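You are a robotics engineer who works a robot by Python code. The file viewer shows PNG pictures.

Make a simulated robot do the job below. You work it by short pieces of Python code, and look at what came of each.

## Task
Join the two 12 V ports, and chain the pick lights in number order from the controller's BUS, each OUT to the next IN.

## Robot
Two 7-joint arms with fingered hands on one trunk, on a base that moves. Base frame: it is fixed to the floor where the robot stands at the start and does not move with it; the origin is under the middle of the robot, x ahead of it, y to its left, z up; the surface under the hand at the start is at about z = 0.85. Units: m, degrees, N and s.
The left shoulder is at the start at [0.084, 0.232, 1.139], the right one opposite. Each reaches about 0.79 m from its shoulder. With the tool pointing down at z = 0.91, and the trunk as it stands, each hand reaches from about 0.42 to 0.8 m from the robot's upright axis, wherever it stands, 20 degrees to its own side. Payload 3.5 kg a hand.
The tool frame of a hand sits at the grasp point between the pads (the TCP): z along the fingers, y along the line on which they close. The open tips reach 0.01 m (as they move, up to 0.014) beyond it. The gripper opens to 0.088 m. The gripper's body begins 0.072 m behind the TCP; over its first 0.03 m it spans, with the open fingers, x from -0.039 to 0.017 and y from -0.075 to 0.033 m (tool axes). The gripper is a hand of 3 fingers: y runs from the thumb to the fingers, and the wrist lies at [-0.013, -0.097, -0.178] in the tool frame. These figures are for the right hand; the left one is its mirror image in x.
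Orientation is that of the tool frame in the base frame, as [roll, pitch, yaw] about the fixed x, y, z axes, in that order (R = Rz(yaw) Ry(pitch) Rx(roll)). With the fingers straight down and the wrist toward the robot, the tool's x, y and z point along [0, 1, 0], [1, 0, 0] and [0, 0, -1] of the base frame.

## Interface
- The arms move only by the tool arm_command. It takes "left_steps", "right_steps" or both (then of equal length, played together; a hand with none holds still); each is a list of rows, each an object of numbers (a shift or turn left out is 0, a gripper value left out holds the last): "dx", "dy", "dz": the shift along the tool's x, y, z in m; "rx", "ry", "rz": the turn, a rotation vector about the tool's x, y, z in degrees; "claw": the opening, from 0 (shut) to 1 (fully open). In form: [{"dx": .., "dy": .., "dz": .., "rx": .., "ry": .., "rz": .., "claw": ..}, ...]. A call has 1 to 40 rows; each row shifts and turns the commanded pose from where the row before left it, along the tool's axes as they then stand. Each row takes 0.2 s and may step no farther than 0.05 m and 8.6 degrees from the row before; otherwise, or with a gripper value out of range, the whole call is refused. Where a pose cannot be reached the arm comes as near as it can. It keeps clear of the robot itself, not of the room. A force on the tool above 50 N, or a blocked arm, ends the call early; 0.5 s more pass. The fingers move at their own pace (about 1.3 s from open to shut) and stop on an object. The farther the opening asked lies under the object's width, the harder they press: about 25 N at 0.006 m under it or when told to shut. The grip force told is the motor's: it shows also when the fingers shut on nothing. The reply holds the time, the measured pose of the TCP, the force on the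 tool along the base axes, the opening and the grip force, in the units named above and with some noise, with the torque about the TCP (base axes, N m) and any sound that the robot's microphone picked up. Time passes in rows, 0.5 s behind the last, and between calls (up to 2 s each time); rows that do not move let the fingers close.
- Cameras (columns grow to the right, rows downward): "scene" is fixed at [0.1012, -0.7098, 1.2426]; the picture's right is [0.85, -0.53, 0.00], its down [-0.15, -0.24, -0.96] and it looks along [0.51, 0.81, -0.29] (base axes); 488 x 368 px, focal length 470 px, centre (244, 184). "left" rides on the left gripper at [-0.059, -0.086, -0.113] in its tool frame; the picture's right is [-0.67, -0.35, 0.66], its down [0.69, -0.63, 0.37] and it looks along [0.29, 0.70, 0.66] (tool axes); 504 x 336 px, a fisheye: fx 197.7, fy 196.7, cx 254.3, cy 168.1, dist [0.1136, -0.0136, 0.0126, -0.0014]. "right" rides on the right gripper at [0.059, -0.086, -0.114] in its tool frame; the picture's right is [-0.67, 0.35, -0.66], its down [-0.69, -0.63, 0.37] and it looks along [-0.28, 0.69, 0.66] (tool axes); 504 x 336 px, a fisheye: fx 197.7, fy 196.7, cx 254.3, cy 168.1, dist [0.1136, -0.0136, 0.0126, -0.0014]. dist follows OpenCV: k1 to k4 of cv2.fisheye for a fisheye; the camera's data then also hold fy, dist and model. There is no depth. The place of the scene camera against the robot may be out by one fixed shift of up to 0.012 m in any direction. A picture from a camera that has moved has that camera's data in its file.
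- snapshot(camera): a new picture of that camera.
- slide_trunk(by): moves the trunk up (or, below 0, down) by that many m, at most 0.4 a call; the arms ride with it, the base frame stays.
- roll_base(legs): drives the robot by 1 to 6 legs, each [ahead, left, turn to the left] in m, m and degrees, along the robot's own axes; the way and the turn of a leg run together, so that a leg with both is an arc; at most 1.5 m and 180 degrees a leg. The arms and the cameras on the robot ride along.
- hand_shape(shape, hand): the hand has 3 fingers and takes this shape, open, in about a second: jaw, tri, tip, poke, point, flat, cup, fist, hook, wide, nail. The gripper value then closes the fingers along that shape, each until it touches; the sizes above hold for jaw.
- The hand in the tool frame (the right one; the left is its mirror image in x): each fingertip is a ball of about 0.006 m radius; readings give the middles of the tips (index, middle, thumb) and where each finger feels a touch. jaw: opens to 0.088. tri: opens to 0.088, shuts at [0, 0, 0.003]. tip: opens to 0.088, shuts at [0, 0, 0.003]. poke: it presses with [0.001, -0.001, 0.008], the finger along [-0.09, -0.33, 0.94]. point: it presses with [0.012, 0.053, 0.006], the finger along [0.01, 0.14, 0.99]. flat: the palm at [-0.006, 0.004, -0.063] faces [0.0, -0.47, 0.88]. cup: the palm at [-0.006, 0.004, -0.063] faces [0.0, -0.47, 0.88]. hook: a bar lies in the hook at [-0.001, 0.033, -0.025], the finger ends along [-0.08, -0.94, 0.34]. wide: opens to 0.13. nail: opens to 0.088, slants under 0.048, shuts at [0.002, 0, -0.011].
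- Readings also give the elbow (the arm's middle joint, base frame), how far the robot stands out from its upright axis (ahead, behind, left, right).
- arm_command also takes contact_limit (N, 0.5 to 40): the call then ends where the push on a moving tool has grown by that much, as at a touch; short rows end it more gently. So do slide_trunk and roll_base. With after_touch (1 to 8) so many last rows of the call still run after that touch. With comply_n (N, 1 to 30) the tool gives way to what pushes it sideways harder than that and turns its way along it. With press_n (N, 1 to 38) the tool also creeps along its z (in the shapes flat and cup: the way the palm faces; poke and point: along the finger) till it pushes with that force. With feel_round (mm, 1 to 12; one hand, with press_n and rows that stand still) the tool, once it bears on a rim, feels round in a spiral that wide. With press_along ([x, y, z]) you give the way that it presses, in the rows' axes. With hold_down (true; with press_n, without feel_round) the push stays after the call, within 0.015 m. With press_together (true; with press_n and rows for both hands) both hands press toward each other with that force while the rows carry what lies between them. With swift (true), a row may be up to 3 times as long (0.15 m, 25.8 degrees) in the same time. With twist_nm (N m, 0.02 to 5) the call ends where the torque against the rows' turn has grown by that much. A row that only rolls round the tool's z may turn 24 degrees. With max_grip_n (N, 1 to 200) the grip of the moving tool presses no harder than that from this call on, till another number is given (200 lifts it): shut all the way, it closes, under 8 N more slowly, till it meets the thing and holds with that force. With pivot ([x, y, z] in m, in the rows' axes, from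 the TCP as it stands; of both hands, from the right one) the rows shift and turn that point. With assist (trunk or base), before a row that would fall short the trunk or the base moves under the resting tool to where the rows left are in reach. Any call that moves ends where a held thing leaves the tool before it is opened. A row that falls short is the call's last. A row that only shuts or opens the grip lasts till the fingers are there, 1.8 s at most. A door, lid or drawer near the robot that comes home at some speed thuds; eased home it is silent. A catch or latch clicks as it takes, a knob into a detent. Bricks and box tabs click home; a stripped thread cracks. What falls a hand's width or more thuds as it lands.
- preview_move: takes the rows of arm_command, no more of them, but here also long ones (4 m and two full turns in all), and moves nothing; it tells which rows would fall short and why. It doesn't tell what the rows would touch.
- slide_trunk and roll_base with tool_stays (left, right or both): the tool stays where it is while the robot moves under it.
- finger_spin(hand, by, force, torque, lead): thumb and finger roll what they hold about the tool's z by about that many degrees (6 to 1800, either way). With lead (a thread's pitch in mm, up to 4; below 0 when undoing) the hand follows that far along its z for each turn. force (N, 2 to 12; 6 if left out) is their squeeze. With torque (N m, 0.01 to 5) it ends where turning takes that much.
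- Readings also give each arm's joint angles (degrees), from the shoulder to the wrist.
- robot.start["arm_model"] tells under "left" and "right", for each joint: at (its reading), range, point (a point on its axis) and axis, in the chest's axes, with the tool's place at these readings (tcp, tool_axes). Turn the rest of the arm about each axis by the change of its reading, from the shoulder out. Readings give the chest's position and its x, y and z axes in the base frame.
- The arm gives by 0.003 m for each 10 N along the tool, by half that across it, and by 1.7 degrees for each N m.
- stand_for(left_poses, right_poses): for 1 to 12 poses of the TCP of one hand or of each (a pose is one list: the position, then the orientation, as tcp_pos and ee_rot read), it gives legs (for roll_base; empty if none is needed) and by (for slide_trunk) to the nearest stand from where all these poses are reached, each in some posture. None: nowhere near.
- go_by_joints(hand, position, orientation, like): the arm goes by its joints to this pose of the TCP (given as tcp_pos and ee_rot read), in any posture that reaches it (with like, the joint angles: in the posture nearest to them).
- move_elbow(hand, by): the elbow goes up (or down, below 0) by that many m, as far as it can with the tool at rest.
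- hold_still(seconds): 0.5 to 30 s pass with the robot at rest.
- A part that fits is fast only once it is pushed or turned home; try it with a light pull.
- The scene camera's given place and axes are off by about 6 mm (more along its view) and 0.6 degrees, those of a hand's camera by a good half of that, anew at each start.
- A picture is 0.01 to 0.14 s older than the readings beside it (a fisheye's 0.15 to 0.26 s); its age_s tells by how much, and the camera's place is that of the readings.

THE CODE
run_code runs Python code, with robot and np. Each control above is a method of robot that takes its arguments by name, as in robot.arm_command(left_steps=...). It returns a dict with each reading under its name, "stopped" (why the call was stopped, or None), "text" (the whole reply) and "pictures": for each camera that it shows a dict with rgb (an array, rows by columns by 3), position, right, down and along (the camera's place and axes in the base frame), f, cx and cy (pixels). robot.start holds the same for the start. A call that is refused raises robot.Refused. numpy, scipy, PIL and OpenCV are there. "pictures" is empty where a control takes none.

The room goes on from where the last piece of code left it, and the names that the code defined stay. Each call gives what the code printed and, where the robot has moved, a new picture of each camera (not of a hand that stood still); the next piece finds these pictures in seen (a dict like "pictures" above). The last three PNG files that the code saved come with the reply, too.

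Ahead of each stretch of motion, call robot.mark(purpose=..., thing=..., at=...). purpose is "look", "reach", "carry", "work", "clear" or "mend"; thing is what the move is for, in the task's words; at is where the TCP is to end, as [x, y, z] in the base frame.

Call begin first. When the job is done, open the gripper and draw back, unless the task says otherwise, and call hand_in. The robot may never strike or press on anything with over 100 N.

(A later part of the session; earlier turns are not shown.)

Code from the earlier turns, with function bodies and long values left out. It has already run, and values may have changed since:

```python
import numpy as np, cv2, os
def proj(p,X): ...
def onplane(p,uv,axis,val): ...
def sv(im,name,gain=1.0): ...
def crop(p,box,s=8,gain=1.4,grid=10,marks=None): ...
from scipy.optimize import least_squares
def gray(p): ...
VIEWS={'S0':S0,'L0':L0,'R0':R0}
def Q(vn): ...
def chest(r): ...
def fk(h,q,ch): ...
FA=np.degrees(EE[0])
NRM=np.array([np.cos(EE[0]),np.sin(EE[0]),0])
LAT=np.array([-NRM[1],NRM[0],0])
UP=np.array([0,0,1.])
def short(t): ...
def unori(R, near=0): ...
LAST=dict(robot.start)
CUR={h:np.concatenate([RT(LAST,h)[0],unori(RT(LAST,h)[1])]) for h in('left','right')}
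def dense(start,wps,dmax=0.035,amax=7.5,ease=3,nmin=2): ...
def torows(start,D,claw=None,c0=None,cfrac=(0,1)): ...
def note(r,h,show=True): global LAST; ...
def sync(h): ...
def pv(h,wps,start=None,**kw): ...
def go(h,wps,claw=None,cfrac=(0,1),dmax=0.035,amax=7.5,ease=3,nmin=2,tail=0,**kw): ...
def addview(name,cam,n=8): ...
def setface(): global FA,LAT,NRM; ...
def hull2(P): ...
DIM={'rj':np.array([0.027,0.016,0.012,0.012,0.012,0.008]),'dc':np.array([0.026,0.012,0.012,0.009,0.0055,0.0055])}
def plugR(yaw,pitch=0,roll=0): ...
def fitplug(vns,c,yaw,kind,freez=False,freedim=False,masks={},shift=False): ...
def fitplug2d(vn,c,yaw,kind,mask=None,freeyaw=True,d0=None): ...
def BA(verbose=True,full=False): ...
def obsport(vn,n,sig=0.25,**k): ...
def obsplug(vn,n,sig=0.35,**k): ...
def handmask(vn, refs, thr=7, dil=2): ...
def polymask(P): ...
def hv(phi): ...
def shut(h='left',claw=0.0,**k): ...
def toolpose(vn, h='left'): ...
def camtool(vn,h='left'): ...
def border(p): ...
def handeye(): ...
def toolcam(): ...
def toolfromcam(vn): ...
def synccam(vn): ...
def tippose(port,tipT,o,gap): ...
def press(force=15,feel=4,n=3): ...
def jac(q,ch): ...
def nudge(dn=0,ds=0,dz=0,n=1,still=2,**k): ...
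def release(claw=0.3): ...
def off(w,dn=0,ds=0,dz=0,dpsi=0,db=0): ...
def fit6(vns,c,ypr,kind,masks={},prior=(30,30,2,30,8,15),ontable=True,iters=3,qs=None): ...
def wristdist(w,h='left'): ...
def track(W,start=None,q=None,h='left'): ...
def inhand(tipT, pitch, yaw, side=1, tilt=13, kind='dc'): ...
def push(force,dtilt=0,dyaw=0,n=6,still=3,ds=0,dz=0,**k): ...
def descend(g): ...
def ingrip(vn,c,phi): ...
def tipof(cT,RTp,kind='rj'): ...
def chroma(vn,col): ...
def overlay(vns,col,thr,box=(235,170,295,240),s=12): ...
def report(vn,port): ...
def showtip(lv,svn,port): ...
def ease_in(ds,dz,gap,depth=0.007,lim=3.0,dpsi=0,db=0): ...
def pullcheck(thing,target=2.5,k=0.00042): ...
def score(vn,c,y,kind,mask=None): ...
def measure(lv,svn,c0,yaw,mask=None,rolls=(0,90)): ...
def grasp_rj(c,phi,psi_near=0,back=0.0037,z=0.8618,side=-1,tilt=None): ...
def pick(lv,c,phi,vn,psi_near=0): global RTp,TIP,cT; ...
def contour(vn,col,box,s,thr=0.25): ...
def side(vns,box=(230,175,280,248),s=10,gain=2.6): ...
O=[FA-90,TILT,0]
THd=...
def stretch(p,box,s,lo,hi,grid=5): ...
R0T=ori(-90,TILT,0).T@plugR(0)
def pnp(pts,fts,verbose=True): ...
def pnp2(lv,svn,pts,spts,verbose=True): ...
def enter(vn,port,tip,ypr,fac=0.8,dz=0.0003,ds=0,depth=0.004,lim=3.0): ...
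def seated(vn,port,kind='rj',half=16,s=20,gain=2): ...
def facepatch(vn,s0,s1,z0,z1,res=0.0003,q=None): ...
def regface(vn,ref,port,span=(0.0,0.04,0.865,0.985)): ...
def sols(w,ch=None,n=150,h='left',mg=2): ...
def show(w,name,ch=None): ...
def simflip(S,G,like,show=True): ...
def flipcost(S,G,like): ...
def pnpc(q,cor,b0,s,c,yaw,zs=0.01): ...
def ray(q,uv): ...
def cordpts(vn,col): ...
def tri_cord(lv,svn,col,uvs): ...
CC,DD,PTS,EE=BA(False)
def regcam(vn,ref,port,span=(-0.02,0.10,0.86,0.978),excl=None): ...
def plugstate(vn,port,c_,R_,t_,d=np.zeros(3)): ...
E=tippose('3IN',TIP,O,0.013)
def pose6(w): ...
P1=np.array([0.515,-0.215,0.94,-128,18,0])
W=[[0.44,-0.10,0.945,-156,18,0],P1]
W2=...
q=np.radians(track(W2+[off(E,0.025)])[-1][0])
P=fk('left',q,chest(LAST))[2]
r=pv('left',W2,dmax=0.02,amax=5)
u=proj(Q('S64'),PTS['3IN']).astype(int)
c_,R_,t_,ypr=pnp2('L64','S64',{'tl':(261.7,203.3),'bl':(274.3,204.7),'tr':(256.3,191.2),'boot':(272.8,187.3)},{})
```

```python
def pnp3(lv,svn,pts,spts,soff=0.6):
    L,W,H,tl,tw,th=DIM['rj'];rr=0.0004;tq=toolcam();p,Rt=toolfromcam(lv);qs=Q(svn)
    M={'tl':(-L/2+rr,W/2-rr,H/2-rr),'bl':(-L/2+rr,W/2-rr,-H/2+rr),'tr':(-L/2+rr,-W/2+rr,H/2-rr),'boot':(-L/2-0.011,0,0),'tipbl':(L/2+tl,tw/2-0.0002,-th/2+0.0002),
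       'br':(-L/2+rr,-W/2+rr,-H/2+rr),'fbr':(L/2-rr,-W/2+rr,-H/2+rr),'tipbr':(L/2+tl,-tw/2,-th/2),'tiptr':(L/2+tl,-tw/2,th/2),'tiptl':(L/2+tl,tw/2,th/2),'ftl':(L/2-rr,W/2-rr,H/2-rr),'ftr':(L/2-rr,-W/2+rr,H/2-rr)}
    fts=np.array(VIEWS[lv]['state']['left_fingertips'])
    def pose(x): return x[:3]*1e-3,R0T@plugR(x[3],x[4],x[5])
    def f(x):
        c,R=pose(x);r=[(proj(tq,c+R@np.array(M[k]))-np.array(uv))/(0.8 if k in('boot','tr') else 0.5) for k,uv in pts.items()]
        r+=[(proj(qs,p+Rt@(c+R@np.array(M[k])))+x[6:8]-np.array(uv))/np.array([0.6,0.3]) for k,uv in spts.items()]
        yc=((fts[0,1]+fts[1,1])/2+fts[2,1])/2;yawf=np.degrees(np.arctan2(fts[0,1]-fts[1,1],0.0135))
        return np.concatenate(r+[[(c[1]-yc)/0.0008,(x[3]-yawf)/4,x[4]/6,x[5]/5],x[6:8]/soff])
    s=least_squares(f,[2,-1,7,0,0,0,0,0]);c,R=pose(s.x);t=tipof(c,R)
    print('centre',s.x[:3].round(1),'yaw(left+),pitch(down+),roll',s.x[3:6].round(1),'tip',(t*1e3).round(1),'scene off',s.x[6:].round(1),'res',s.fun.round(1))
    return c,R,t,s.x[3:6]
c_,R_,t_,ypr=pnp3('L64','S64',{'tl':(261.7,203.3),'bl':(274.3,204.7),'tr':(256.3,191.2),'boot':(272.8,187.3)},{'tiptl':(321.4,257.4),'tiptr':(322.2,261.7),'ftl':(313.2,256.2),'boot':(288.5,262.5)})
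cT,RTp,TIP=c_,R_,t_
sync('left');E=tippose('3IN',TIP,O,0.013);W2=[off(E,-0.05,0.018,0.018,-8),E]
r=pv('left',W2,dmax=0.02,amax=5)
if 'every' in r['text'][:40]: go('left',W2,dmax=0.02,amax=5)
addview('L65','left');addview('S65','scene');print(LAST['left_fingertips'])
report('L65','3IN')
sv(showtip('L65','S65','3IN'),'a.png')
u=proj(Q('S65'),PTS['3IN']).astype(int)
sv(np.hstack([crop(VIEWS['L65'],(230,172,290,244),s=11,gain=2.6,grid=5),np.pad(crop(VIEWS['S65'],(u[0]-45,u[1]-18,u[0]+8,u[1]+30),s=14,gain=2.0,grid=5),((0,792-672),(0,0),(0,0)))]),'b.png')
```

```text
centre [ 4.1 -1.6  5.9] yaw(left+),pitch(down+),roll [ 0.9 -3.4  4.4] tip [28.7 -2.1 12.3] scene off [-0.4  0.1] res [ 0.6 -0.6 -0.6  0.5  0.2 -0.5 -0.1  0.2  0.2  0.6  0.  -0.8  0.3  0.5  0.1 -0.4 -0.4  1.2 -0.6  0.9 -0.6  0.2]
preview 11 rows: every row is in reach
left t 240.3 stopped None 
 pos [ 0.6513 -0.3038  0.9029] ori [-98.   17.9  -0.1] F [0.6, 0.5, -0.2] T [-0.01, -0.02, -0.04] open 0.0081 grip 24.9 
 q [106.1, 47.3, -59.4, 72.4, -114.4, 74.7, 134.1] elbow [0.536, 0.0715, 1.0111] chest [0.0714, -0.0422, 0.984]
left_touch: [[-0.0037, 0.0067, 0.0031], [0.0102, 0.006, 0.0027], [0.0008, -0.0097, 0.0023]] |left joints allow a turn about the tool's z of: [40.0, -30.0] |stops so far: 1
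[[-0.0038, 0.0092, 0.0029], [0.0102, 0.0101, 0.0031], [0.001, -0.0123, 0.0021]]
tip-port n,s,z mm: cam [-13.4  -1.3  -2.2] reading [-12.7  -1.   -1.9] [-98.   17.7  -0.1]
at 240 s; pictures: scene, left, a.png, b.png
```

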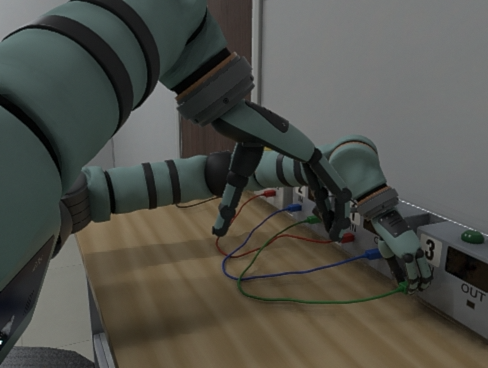

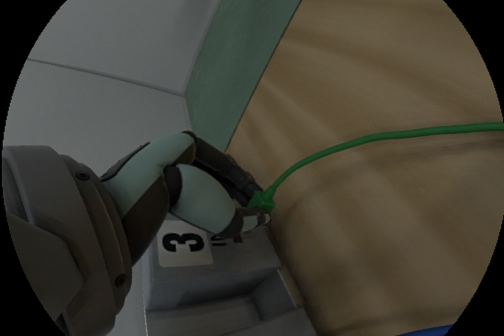

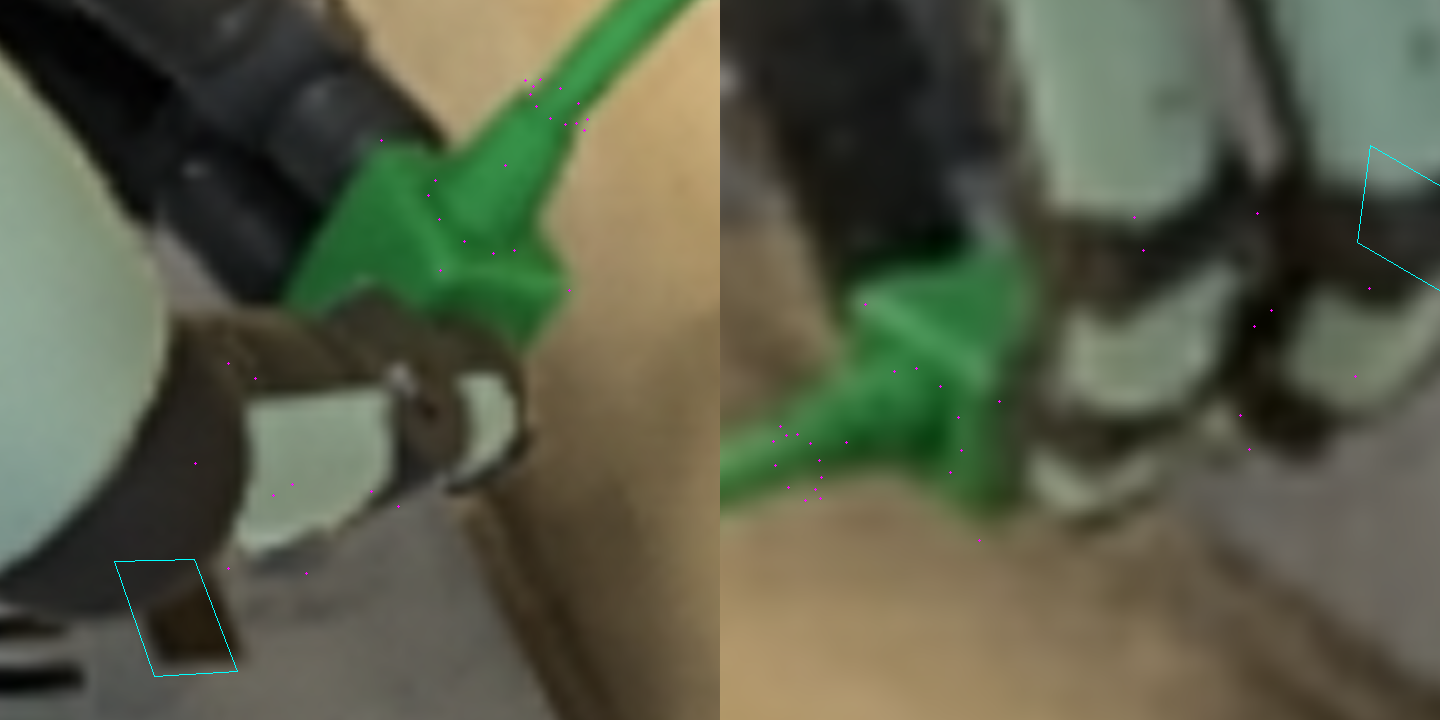

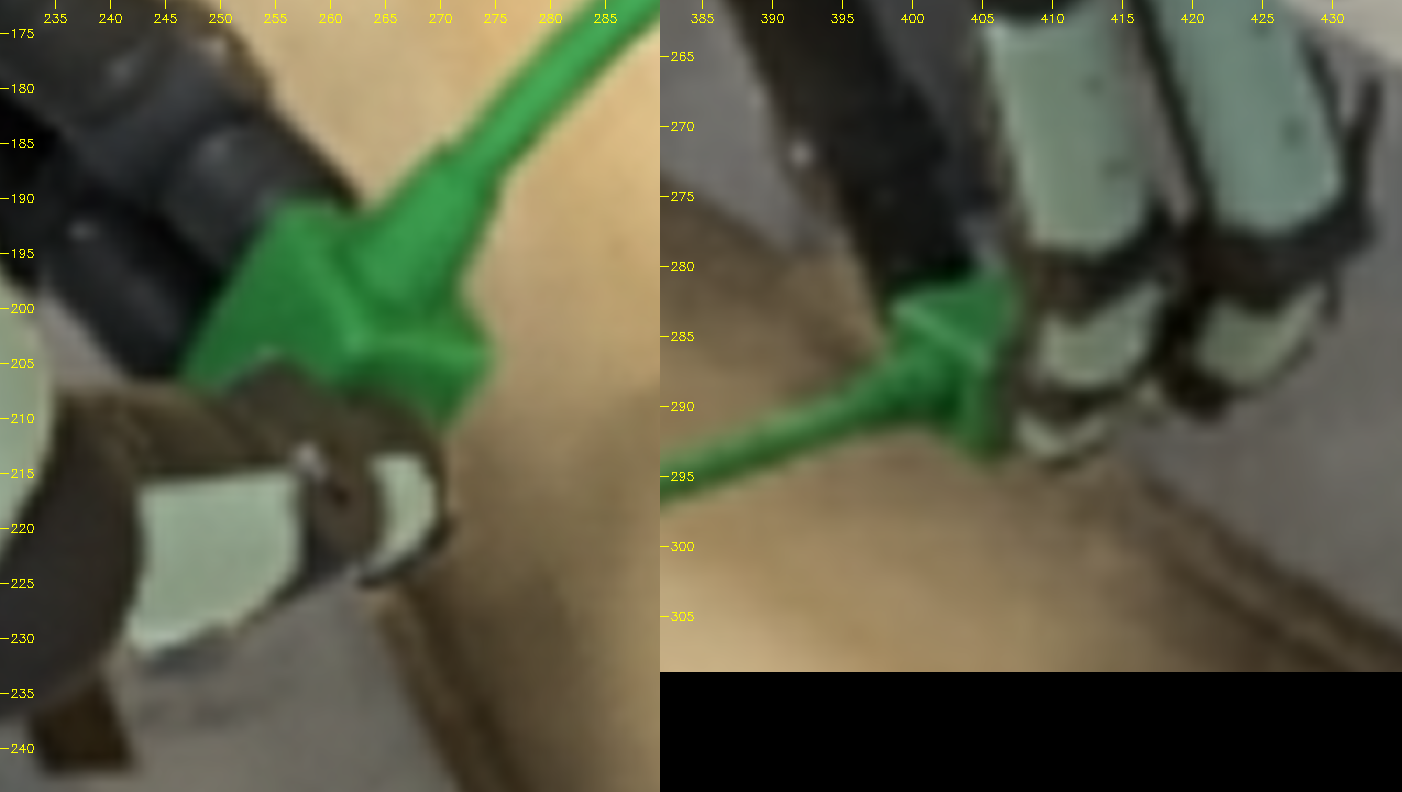

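```python
obsport('L65','3IN',mask=THd);obsport('L64','3IN');obsport('L64','3OUT');obsport('S64','3IN');obsport('S64','3OUT')
CC,DD,PTS,EE=BA(False);setface();print(DD['L65'].round(4),DD['L64'].round(4),PTS['3IN'].round(4),np.degrees(EE[0]),EE[1:])
def pnp4(sets,soff=0.4):
    L,W,H,tl,tw,th=DIM['rj'];rr=0.0004;tq=toolcam()
    M={'tl':(-L/2+rr,W/2-rr,H/2-rr),'bl':(-L/2+rr,W/2-rr,-H/2+rr),'tr':(-L/2+rr,-W/2+rr,H/2-rr),'boot':(-L/2-0.011,0,0),'tipbl':(L/2+tl,tw/2-0.0002,-th/2+0.0002),
       'br':(-L/2+rr,-W/2+rr,-H/2+rr),'fbr':(L/2-rr,-W/2+rr,-H/2+rr),'tipbr':(L/2+tl,-tw/2,-th/2),'tiptr':(L/2+tl,-tw/2,th/2),'tiptl':(L/2+tl,tw/2,th/2),'ftl':(L/2-rr,W/2-rr,H/2-rr),'ftr':(L/2-rr,-W/2+rr,H/2-rr)}
    fts=np.array(VIEWS[sets[-1][0]]['state']['left_fingertips'])
    def pose(x): return x[:3]*1e-3,R0T@plugR(x[3],x[4],x[5])
    def f(x):
        c,R=pose(x);r=[]
        for i,(lv,svn,pts,spts) in enumerate(sets):
            p,Rt=toolfromcam(lv);qs=Q(svn)
            r+=[(proj(tq,c+R@np.array(M[k]))-np.array(uv))/(1.0 if k in('boot','tr') else 0.7) for k,uv in pts.items()]
            r+=[(proj(qs,p+Rt@(c+R@np.array(M[k])))+x[6+2*i:8+2*i]-np.array(uv))/np.array([0.6,0.3]) for k,uv in spts.items()]
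        yc=((fts[0,1]+fts[1,1])/2+fts[2,1])/2;yawf=np.degrees(np.arctan2(fts[0,1]-fts[1,1],0.0135))
        return np.concatenate(r+[[(c[1]-yc)/0.0008,(x[3]-yawf)/4,x[4]/6,x[5]/5],x[6:]/soff])
    s=least_squares(f,[2,-1,7,0,0,0]+[0,0]*len(sets));c,R=pose(s.x);t=tipof(c,R)
    print('centre',s.x[:3].round(1),'yaw(left+),pitch(down+),roll',s.x[3:6].round(1),'tip',(t*1e3).round(1),'scene off',s.x[6:].round(1),'res',s.fun.round(1))
    return c,R,t,s.x[3:6]
s64=('L64','S64',{'tl':(261.7,203.3),'bl':(274.3,204.7),'tr':(256.3,191.2),'boot':(272.8,187.3)},{'tiptl':(321.4,257.4),'tiptr':(322.2,261.7),'ftl':(313.2,256.2),'boot':(288.5,262.5)})
s65=('L65','S65',{'tl':(262.2,203.2),'bl':(274.4,204.4),'tr':(256.3,191.0),'boot':(272.8,186.8)},{'tl':(399.0,283.1),'tr':(405.4,286.7),'br':(405.2,293.7)})
pnp4([s65]);c_,R_,t_,ypr=pnp4([s64,s65]);cT,RTp,TIP=c_,R_,t_
plugstate('L65','3IN',c_,R_,t_)
sv(showtip('L65','S65','3IN'),'a.png')
```

```text
L65 3IN [236.2 236.3] off [ 0.72 -1.23] rms 1.9
L64 3IN [227.1 312.7] off [0.09 0.01] rms 2.0
L64 3OUT [207.7 280.1] off [ 0.03 -0.06] rms 2.0
S64 3IN [427.2 279.4] off [0.   0.03] rms 1.4
S64 3OUT [470.2 303.9] off [0.03 0.04] rms 1.6
[-0.0003  0.0005 -0.0002 -0.0012 -0.0007  0.0001] [-0.     -0.0001  0.0001  0.0003 -0.      0.    ] [ 0.6948 -0.307   0.9017] -7.5323879638308195 [0.7291072  0.90170945 0.85636022]
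centre [ 3.6 -1.3  5.5] yaw(left+),pitch(down+),roll [-0.9 -2.5 -1. ] tip [28.1 -0.9 12.3] scene off [-0.   0.1] res [ 0.6  0.3 -0.2 -0.4 -0.3 -0.5 -0.1  0.4  0.4 -0.5  0.1  0.3 -0.4  0.1  0.   0.7 -0.4 -0.2 -0.1  0.2]
centre [ 3.9 -1.7  5.6] yaw(left+),pitch(down+),roll [ 0.7 -3.3  2.1] tip [28.4 -2.  12. ] scene off [-0.2  0.3 -0.1 -0.1] res [ 0.9 -0.3 -0.2 -0.1 -0.  -0.5 -0.  -0.1  0.3  0.9 -0.  -1.4  0.3  0.7  0.1 -0.7  0.2 -0.1 -0.3  0.3 -0.  -0.3 -0.   0.4  0.5 -1.   0.4  1.1 -0.4  0.1 -0.4  1.1 -0.6  0.4 -0.5  0.7 -0.4 -0.2]
tip n,s,z [-12.8  -0.7  -1.4] centre [-38.2  -0.8  -2.8] yaw 0.2 nose up 3.1 left up 2.1
at 240 s; pictures: a.png
```

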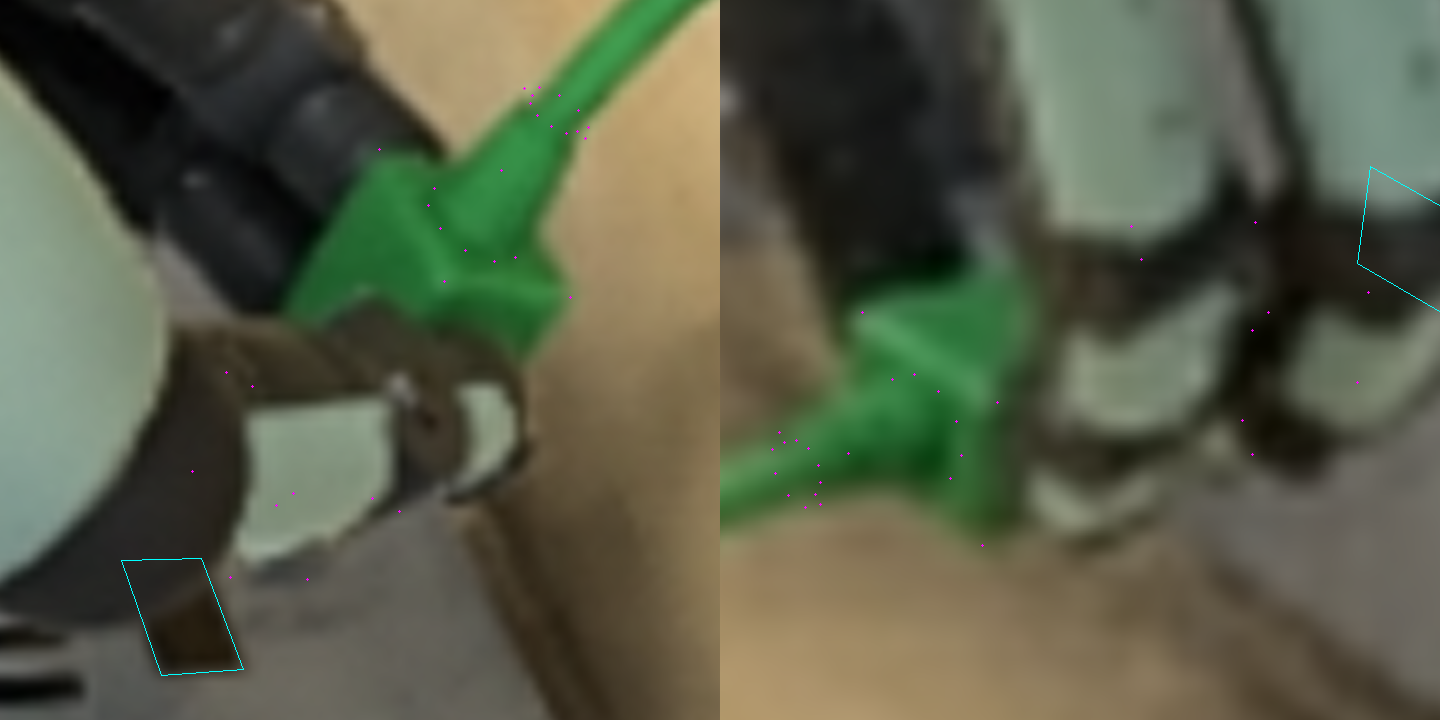

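```python
TIP=np.array([0.0283,-0.0016,0.0122]);RTp=R0T@plugR(0,-3,1)
st=synccam('L65').copy();o=unori(plugR(FA)@(R0T@plugR(0,-2.2,0.3)).T,st[3]);print(o)
A=off(tippose('3IN',TIP,o,0.003),0,-0.0002,0)
robot.mark(purpose="work",thing="green plug into pick light 3 IN",at=list(map(float,tippose('3IN',TIP,o,-0.0118)[:3])))
r=robot.arm_command(left_steps=torows(st,dense(st,[A],0.003,1.2,1)),contact_limit=3);note(r,'left',False);sync('left');print(r['stopped'],r['left_wrist_force'],r['left_fingertips'])
addview('L66','left');addview('S66','scene');report('L66','3IN');print(regcam('L66','L65','3IN',span=(-0.01,0.03,0.86,0.978)))
sv(showtip('L66','S66','3IN'),'a.png')
```

```text
[-97.44749693  15.79978276  -0.31177951]
None [0.7, 0.7, -0.2] [[-0.0038, 0.0092, 0.0029], [0.0102, 0.0101, 0.0031], [-0.0001, -0.0127, 0.0024]]
tip-port n,s,z mm: cam [-3.2 -0.7  0.4] reading [-2.4 -0.3 -0.6] [-97.3  16.2  -0.2]
(array([-1.2 , -0.13, -1.2 ]), np.float64(0.37))
at 241 s; pictures: scene, left, a.png
```

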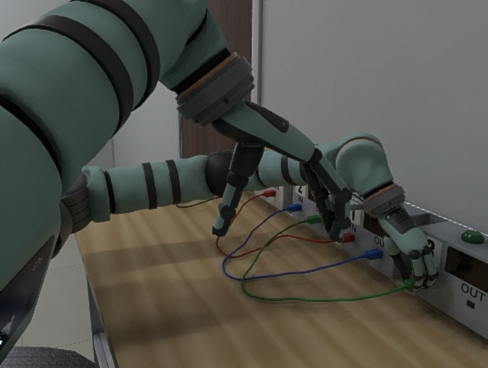

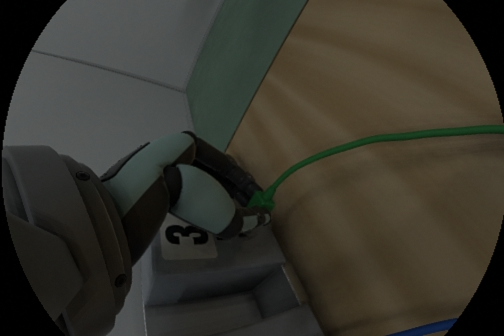

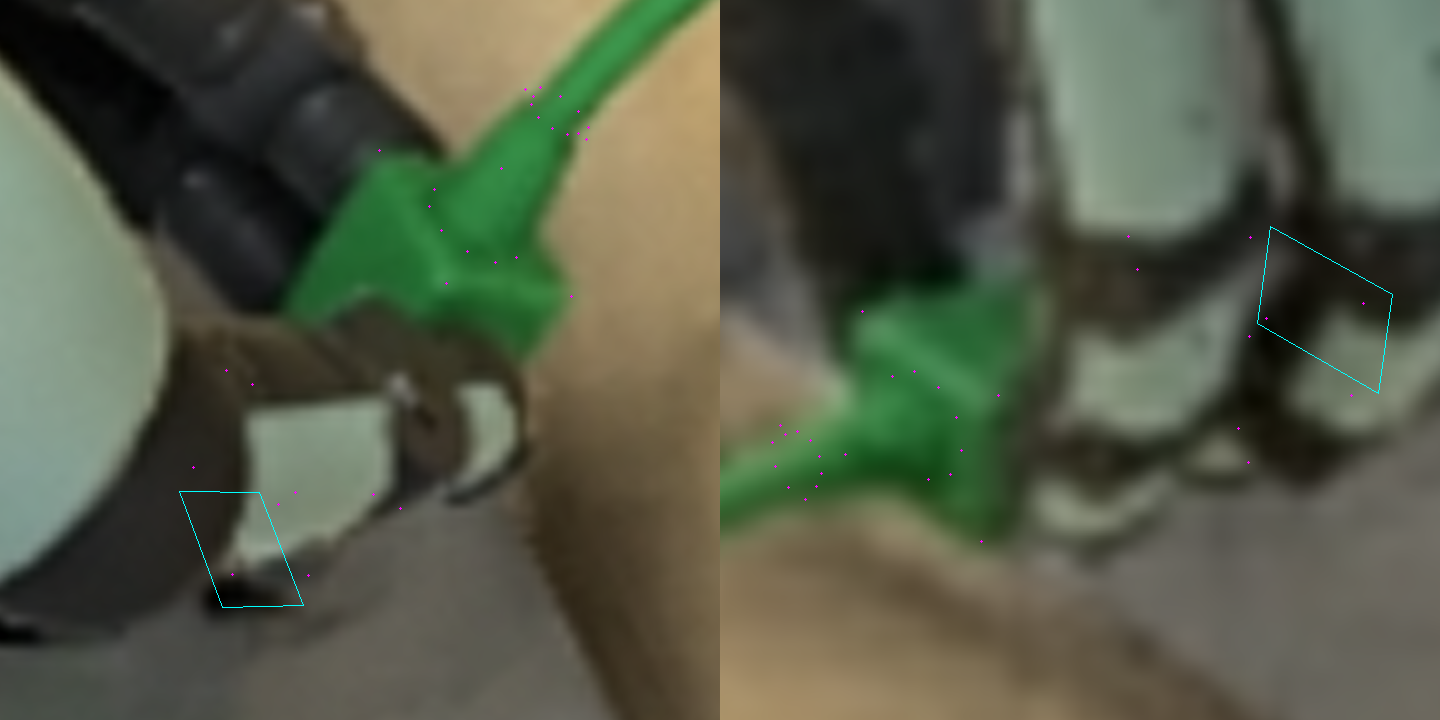

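```python
st=CUR['left'].copy();A=off(st,0.001,0.0005,0.0008)
D=[A]+[off(A,0.0015*i) for i in range(1,6)]
r=robot.arm_command(left_steps=torows(st,D),contact_limit=3.5);note(r,'left',False);sync('left');F=np.array(r['left_wrist_force'])
print(r['time_s'],r['stopped'],np.round([F@NRM,F@LAT,F[2]],1),r['left_ft_torque'],r['left_fingertips'],CUR['left'].round(4))
addview('L67','left');addview('S67','scene');report('L67','3IN');print(regcam('L67','L65','3IN',span=(-0.01,0.03,0.86,0.978)))
sv(showtip('L67','S67','3IN'),'a.png')
```

```text
242.9 stopped in row 5 (left hand): the force on the tool changed by as much as was asked; the commanded pose now lies on the row's line, as far along as the tool got [-2.  -0.1 -0.3] [0.01, 0.02, -0.02] [[-0.0038, 0.0092, 0.0029], [0.0097, 0.0085, 0.0031], [-0.001, -0.0137, 0.0023]] [  0.6636  -0.3039   0.9069 -97.2     16.1     -0.2   ]
tip-port n,s,z mm: cam [0.9 0.7 2. ] reading [-0.8  0.7  1.3] [-97.1  16.1  -0.2]
(array([-1.06, -0.59, -1.46]), np.float64(0.28))
at 243 s; pictures: scene, left, a.png
```

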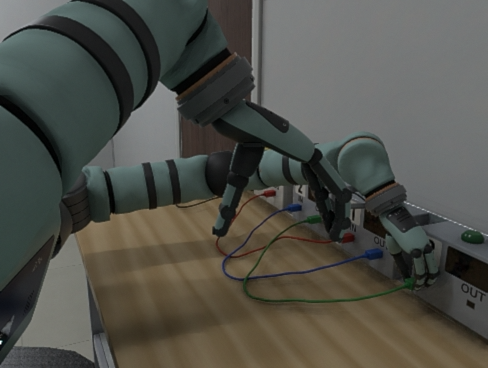

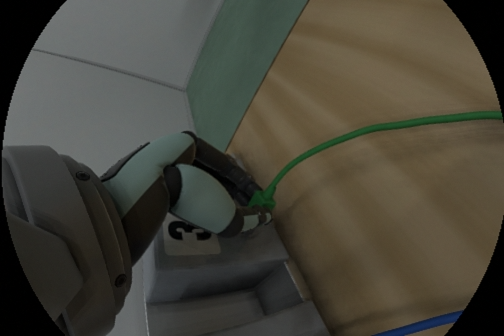

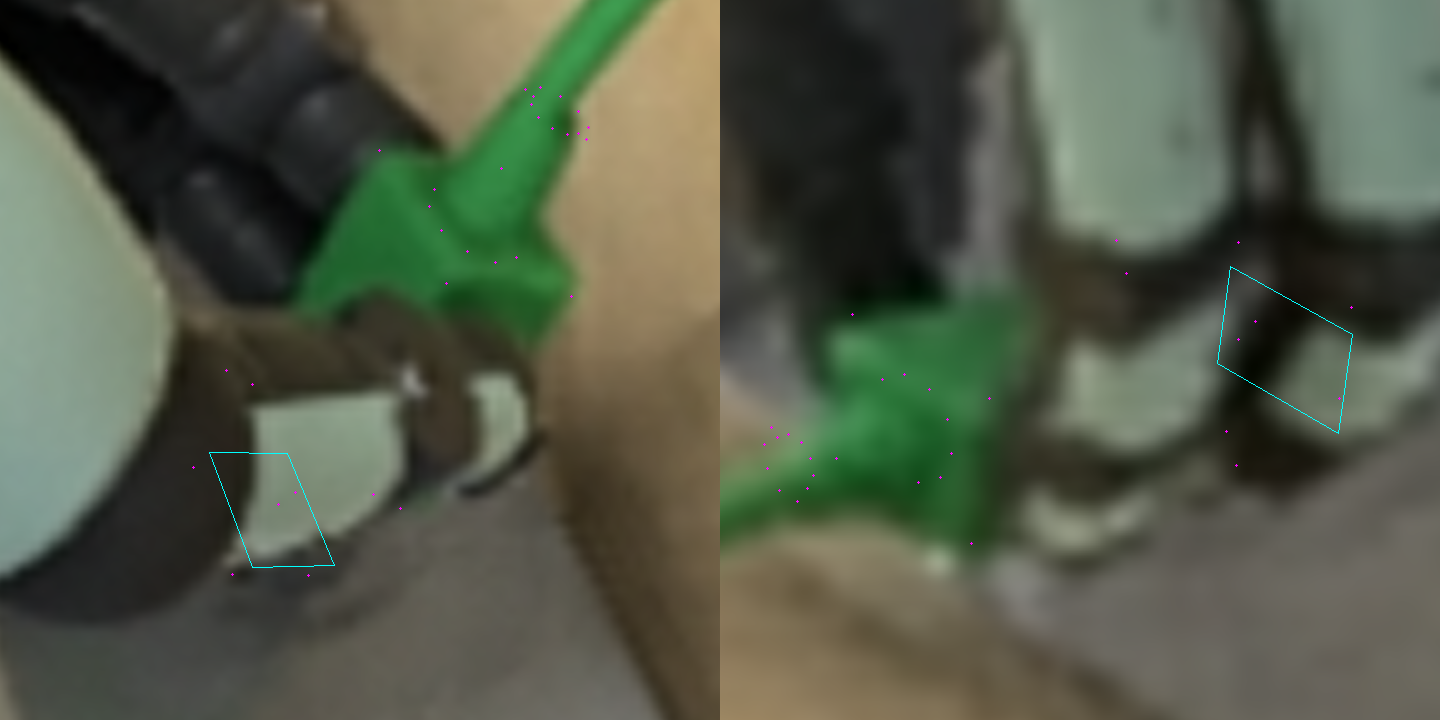

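```python
sv(np.hstack([crop(VIEWS['L66'],(243,175,288,235),s=15,gain=3.0,grid=5),crop(VIEWS['L67'],(243,175,288,235),s=15,gain=2.4,grid=5)]),'a.png')
sv(np.hstack([crop(VIEWS['S66'],(398,270,436,298),s=19,gain=2.6,grid=5),crop(VIEWS['S67'],(398,270,436,298),s=19,gain=2.6,grid=5)]),'b.png')
sv(np.hstack([stretch(VIEWS['L66'],(232,218,264,246),22,10,80),stretch(VIEWS['L67'],(232,218,264,246),22,15,100)]),'c.png')
```

```text
at 243 s; pictures: a.png, b.png, c.png
```

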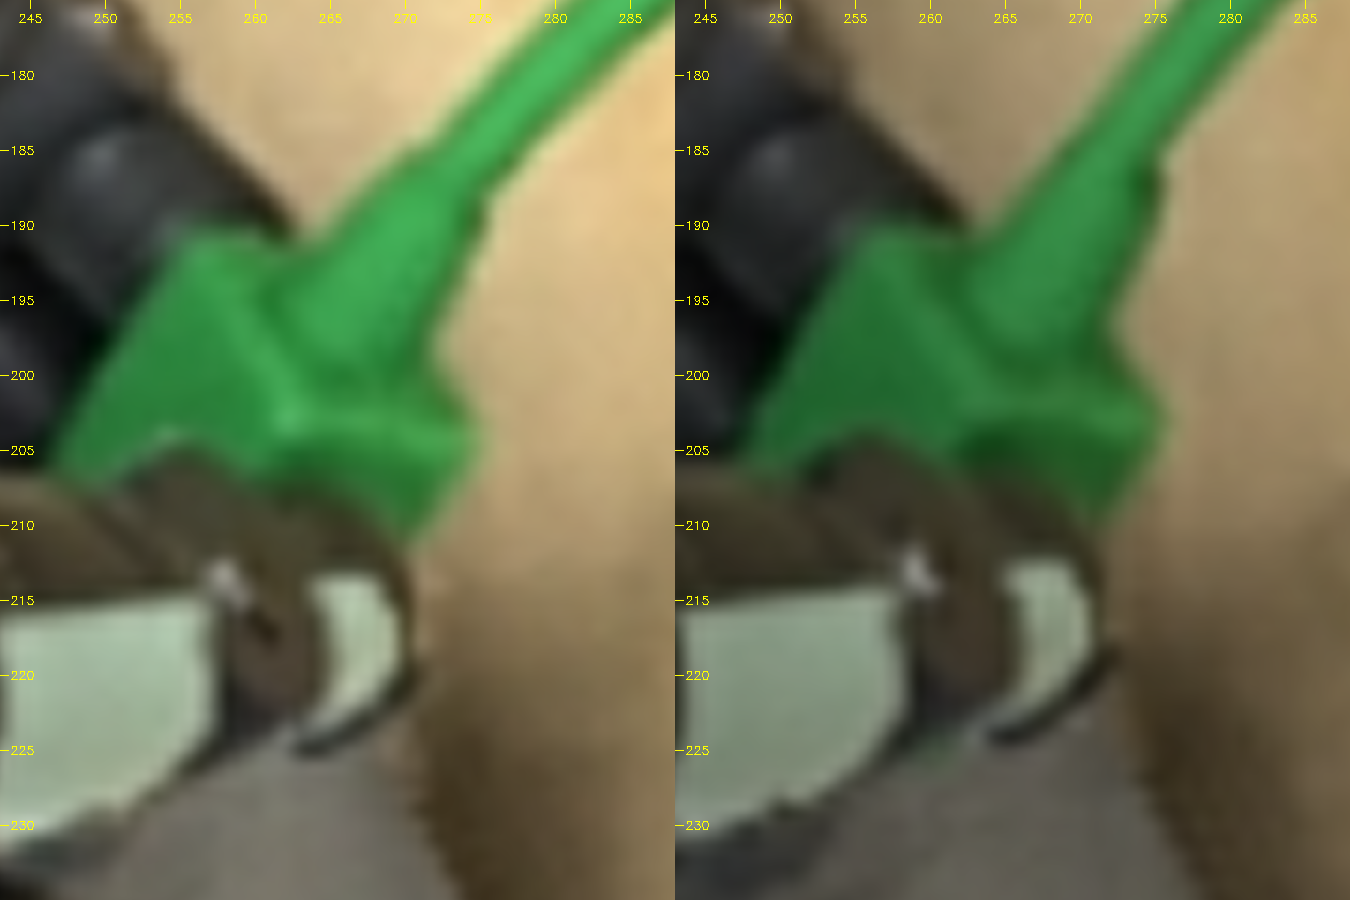

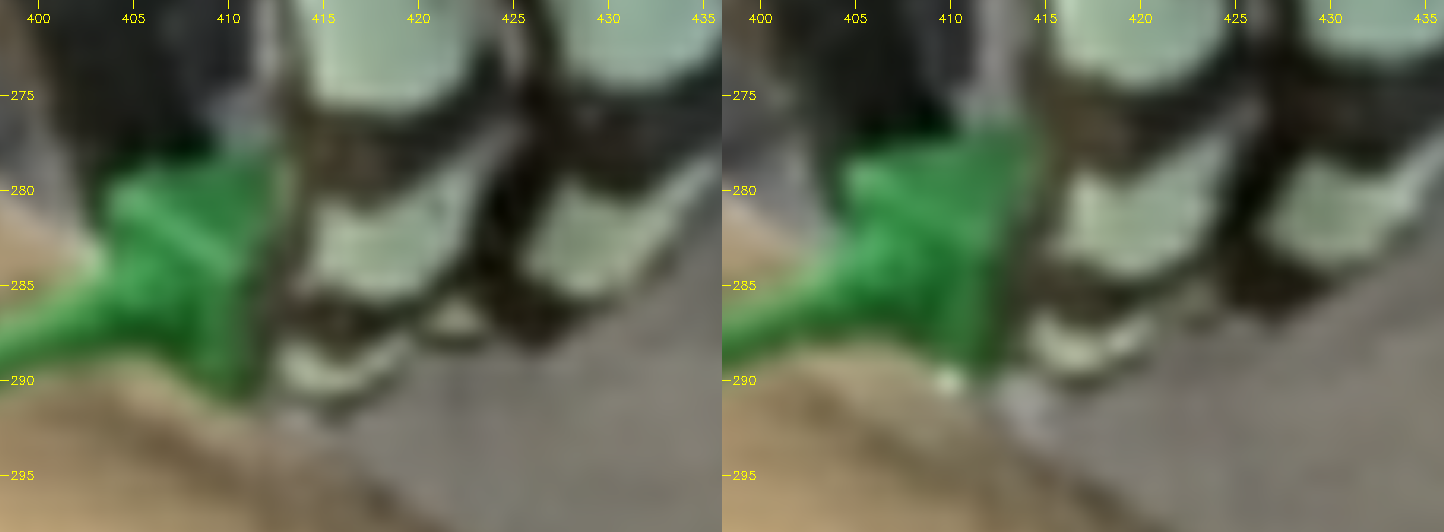

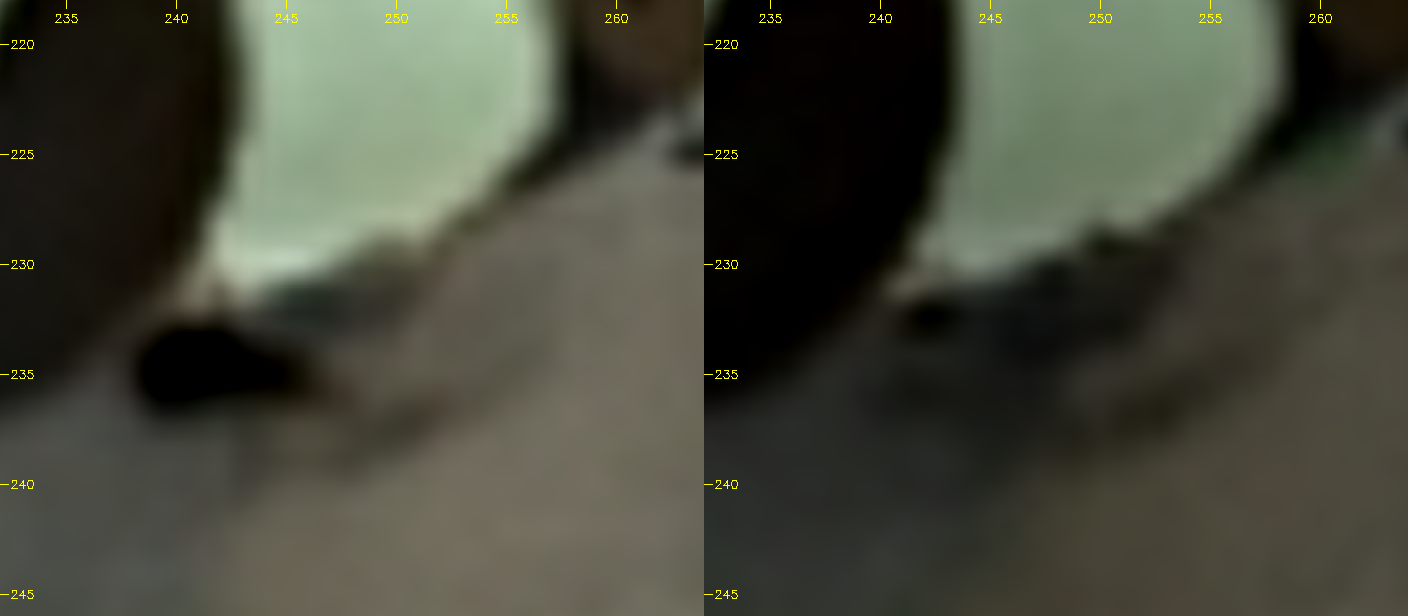

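```python
addview('L68','left',32)
a=stretch(VIEWS['L68'],(234,222,262,244),26,12,70,grid=2);b=stretch(VIEWS['L66'],(234,222,262,244),26,8,70,grid=2)
sv(np.hstack([b,a]),'a.png')
g=gray(VIEWS['L68']);np.set_printoptions(linewidth=220)
print('   ',np.arange(238,257));
for v in range(228,240): print(v,g[v,238:257].round().astype(int))
g=gray(VIEWS['L66']);print('   ',np.arange(236,255))
for v in range(228,240): print(v,g[v,236:255].round().astype(int))
q=Q('L68');u0=proj(q,PTS['3IN']);print([(proj(q,PTS['3IN']+0.001*v)-u0).round(2) for v in(NRM,LAT,UP)])
```

```text
[238 239 240 241 242 243 244 245 246 247 248 249 250 251 252 253 254 255 256]
228 [14 14 13 15 31 49 53 53 53 54 54 51 45 51 46 32 29 31 32]
229 [14 14 14 22 47 55 56 56 56 55 50 38 24 26 28 27 27 31 33]
230 [14 14 17 27 44 47 56 53 45 32 25 27 24 24 23 24 29 32 33]
231 [14 16 25 40 38 35 35 32 27 22 19 23 23 23 22 25 30 33 33]
232 [15 20 25 25 17 18 23 23 21 21 21 22 22 23 24 29 32 33 33]
233 [20 25 26 21 17 19 22 22 20 20 20 20 20 21 27 32 33 33 33]
234 [26 27 26 24 24 24 24 22 20 20 20 23 26 27 30 32 32 31 31]
235 [28 27 26 23 23 23 23 22 22 21 23 28 30 31 30 29 29 29 30]
236 [28 26 24 22 22 22 22 22 22 22 25 29 30 28 27 26 27 29 32]
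237 [28 27 25 24 25 24 23 23 23 23 25 26 27 25 25 26 30 32 35]
238 [28 28 27 27 27 26 25 24 24 25 26 26 27 27 29 31 34 35 37]
239 [29 28 28 28 28 28 26 25 25 28 29 28 31 32 33 36 36 37 37]
    [236 237 238 239 240 241 242 243 244 245 246 247 248 249 250 251 252 253 254]
228 [16 15 14 14 13 21 46 52 53 53 53 54 55 55 55 55 46 32 30]
229 [15 15 14 13 14 26 53 57 57 57 57 57 51 42 40 42 33 33 35]
230 [15 14 14 15 19 36 53 60 61 61 56 45 34 30 30 32 31 35 35]
231 [15 15 15 18 27 40 39 50 44 34 28 26 26 26 25 28 32 35 34]
232 [15 16 18 23 27 32 27 33 28 22 20 20 23 23 25 29 33 33 33]
233 [15 18 20 17 11 12 11 19 22 22 22 22 24 26 29 33 33 33 33]
234 [19 21 17  8  2  3  4  8 12 15 20 26 30 30 32 34 33 33 34]
235 [23 24 17  3  1  3  4  6  7 10 17 24 29 31 32 33 33 33 33]
236 [28 27 21 10  8 10 12 13 14 14 18 22 26 30 30 29 30 31 32]
237 [30 29 26 20 18 20 22 21 23 25 26 26 26 27 26 26 29 32 34]
238 [30 29 28 27 27 27 27 25 26 29 30 29 27 26 27 29 34 36 38]
239 [31 30 29 29 29 29 29 26 27 28 29 29 28 30 32 35 38 39 39]
[array([-0.49,  0.66]), array([0.36, 0.91]), array([-0.94, -0.  ])]
at 243 s; pictures: a.png
```

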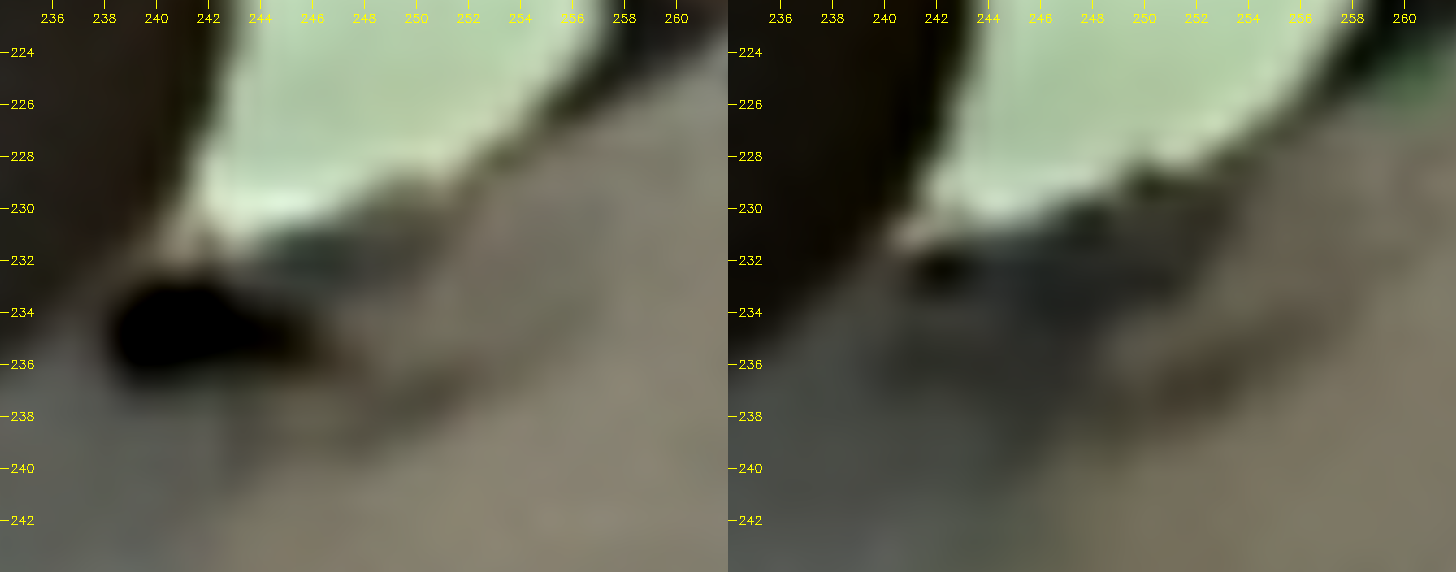

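```python
s66=('L66','S66',{'tl':(262.2,203.0),'bl':(274.5,204.2),'tr':(256.3,191.0),'boot':(272.8,186.8),'tipbl':(250.0,233.3)},{'tl':(404.0,280.3),'tr':(410.3,284.0),'br':(410.1,290.9)})
a=pnp4([s66],soff=0.8);plugstate('L66','3IN',*a[:3],np.array([-1.2,-0.1,-1.2]))
s67=('L67','S67',{'tl':(263.0,202.0),'bl':(275.2,202.7),'tr':(256.5,190.6),'boot':(272.6,185.2),'tipbl':(251.7,233.9)},{'tl':(405.0,279.0),'tr':(411.5,282.7),'br':(411.2,289.4)})
a=pnp4([s67],soff=0.8);plugstate('L67','3IN',*a[:3],np.array([-1.1,-0.6,-1.5]))
q=Q('L68');P=np.array([onplane(q,(241.5,233.3),0,0.69)]);r_=ray(q,(241.5,233.3));X=q['position']+r_*(EE[1]-q['position']@NRM)/(r_@NRM)-PTS['3IN'];print('port corner seen at',X@LAT,X[2],'expected 0.0064 0.00435')
r_=ray(q,(251.7,233.9));X=q['position']+r_*(EE[1]-q['position']@NRM)/(r_@NRM)-PTS['3IN'];print('tip bl seen at',X@LAT,X[2],'centred: 0.0056 -0.0038')
```

```text
centre [ 3.7 -1.8  6. ] yaw(left+),pitch(down+),roll [ 1.6 -1.9  0.5] tip [28.1 -2.5 13. ] scene off [-0.4  0.2] res [ 0.7  0.3 -0.  -0.1 -0.2 -0.1 -0.3  0.1 -0.2 -0.5  0.1 -0.4  0.7  0.2 -0.5  0.1 -0.4  1.3 -0.3  0.1 -0.5  0.3]
tip n,s,z [-4.4  0.2 -1.6] centre [-29.8  -0.6  -1.7] yaw 1.8 nose up 0.1 left up 0.4
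centre [ 2.7 -2.4  5.8] yaw(left+),pitch(down+),roll [ 4.6 -1.3  0.4] tip [27.  -4.4 13.1] scene off [-0.5  0.6] res [ 0.5 -0.1  0.1  0.2 -0.2 -0.3 -0.1  0.2 -0.  -0.1 -0.  -0.4  0.8 -0.3 -0.3  0.4  0.1  0.4 -0.2  0.1 -0.6  0.7]
tip n,s,z [-1.3  3.  -0.7] centre [-26.6   0.8  -0.5] yaw 5.0 nose up -0.6 left up 0.4
port corner seen at 0.007880129914266776 0.006601403097073355 expected 0.0064 0.00435
tip bl seen at 0.008775750095513566 -0.0035894604103290373 centred: 0.0056 -0.0038
at 243 s; pictures: none, as the robot has not moved
```

```python
cT,RTp,TIP=a[:3]
sync('left');st=CUR['left'].copy()
A=off(st,-0.0010,0.0001,0.0019,-3.8)
D=[off(st,-0.001,0,0.001,-1.9),A]+[off(A,0.0015*i) for i in range(1,6)]
r=robot.arm_command(left_steps=torows(st,D),contact_limit=3.5);note(r,'left',False);sync('left');F=np.array(r['left_wrist_force'])
print(r['time_s'],r['stopped'],np.round([F@NRM,F@LAT,F[2]],1),r['left_ft_torque'],r['left_fingertips'],CUR['left'].round(4),((CUR['left']-st)[:3]@np.array([NRM,LAT,UP]).T*1e3).round(1))
addview('L69','left',24);addview('S69','scene');report('L69','3IN');print(regcam('L69','L65','3IN',span=(-0.01,0.03,0.86,0.978)))
sv(np.hstack([stretch(VIEWS[v],(234,220,266,244),22,12,70,grid=2) for v in('L68','L69')]),'a.png')
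sv(np.hstack([crop(VIEWS[v],(243,175,288,220),s=15,gain=2.6,grid=5) for v in('L68','L69')]),'b.png')
```

```text
244.8 stopped in row 7 (left hand): the force on the tool changed by as much as was asked; the commanded pose now lies on the row's line, as far along as the tool got [-2.  -0.4 -1.4] [-0.03, -0.02, -0.04] [[-0.0053, 0.0091, 0.0027], [0.0091, 0.0099, 0.0044], [0.0001, -0.0127, 0.002]] [   0.6679   -0.3032    0.908  -100.9      16.       -0.1   ] [4.2 1.3 1.1]
tip-port n,s,z mm: cam [1.3 1.9 1.4] reading [2.5 2.8 1.1] [-101.    15.9   -0.1]
(array([ 0.4 ,  0.23, -0.62]), np.float64(0.28))
at 245 s; pictures: scene, left, a.png, b.png
```

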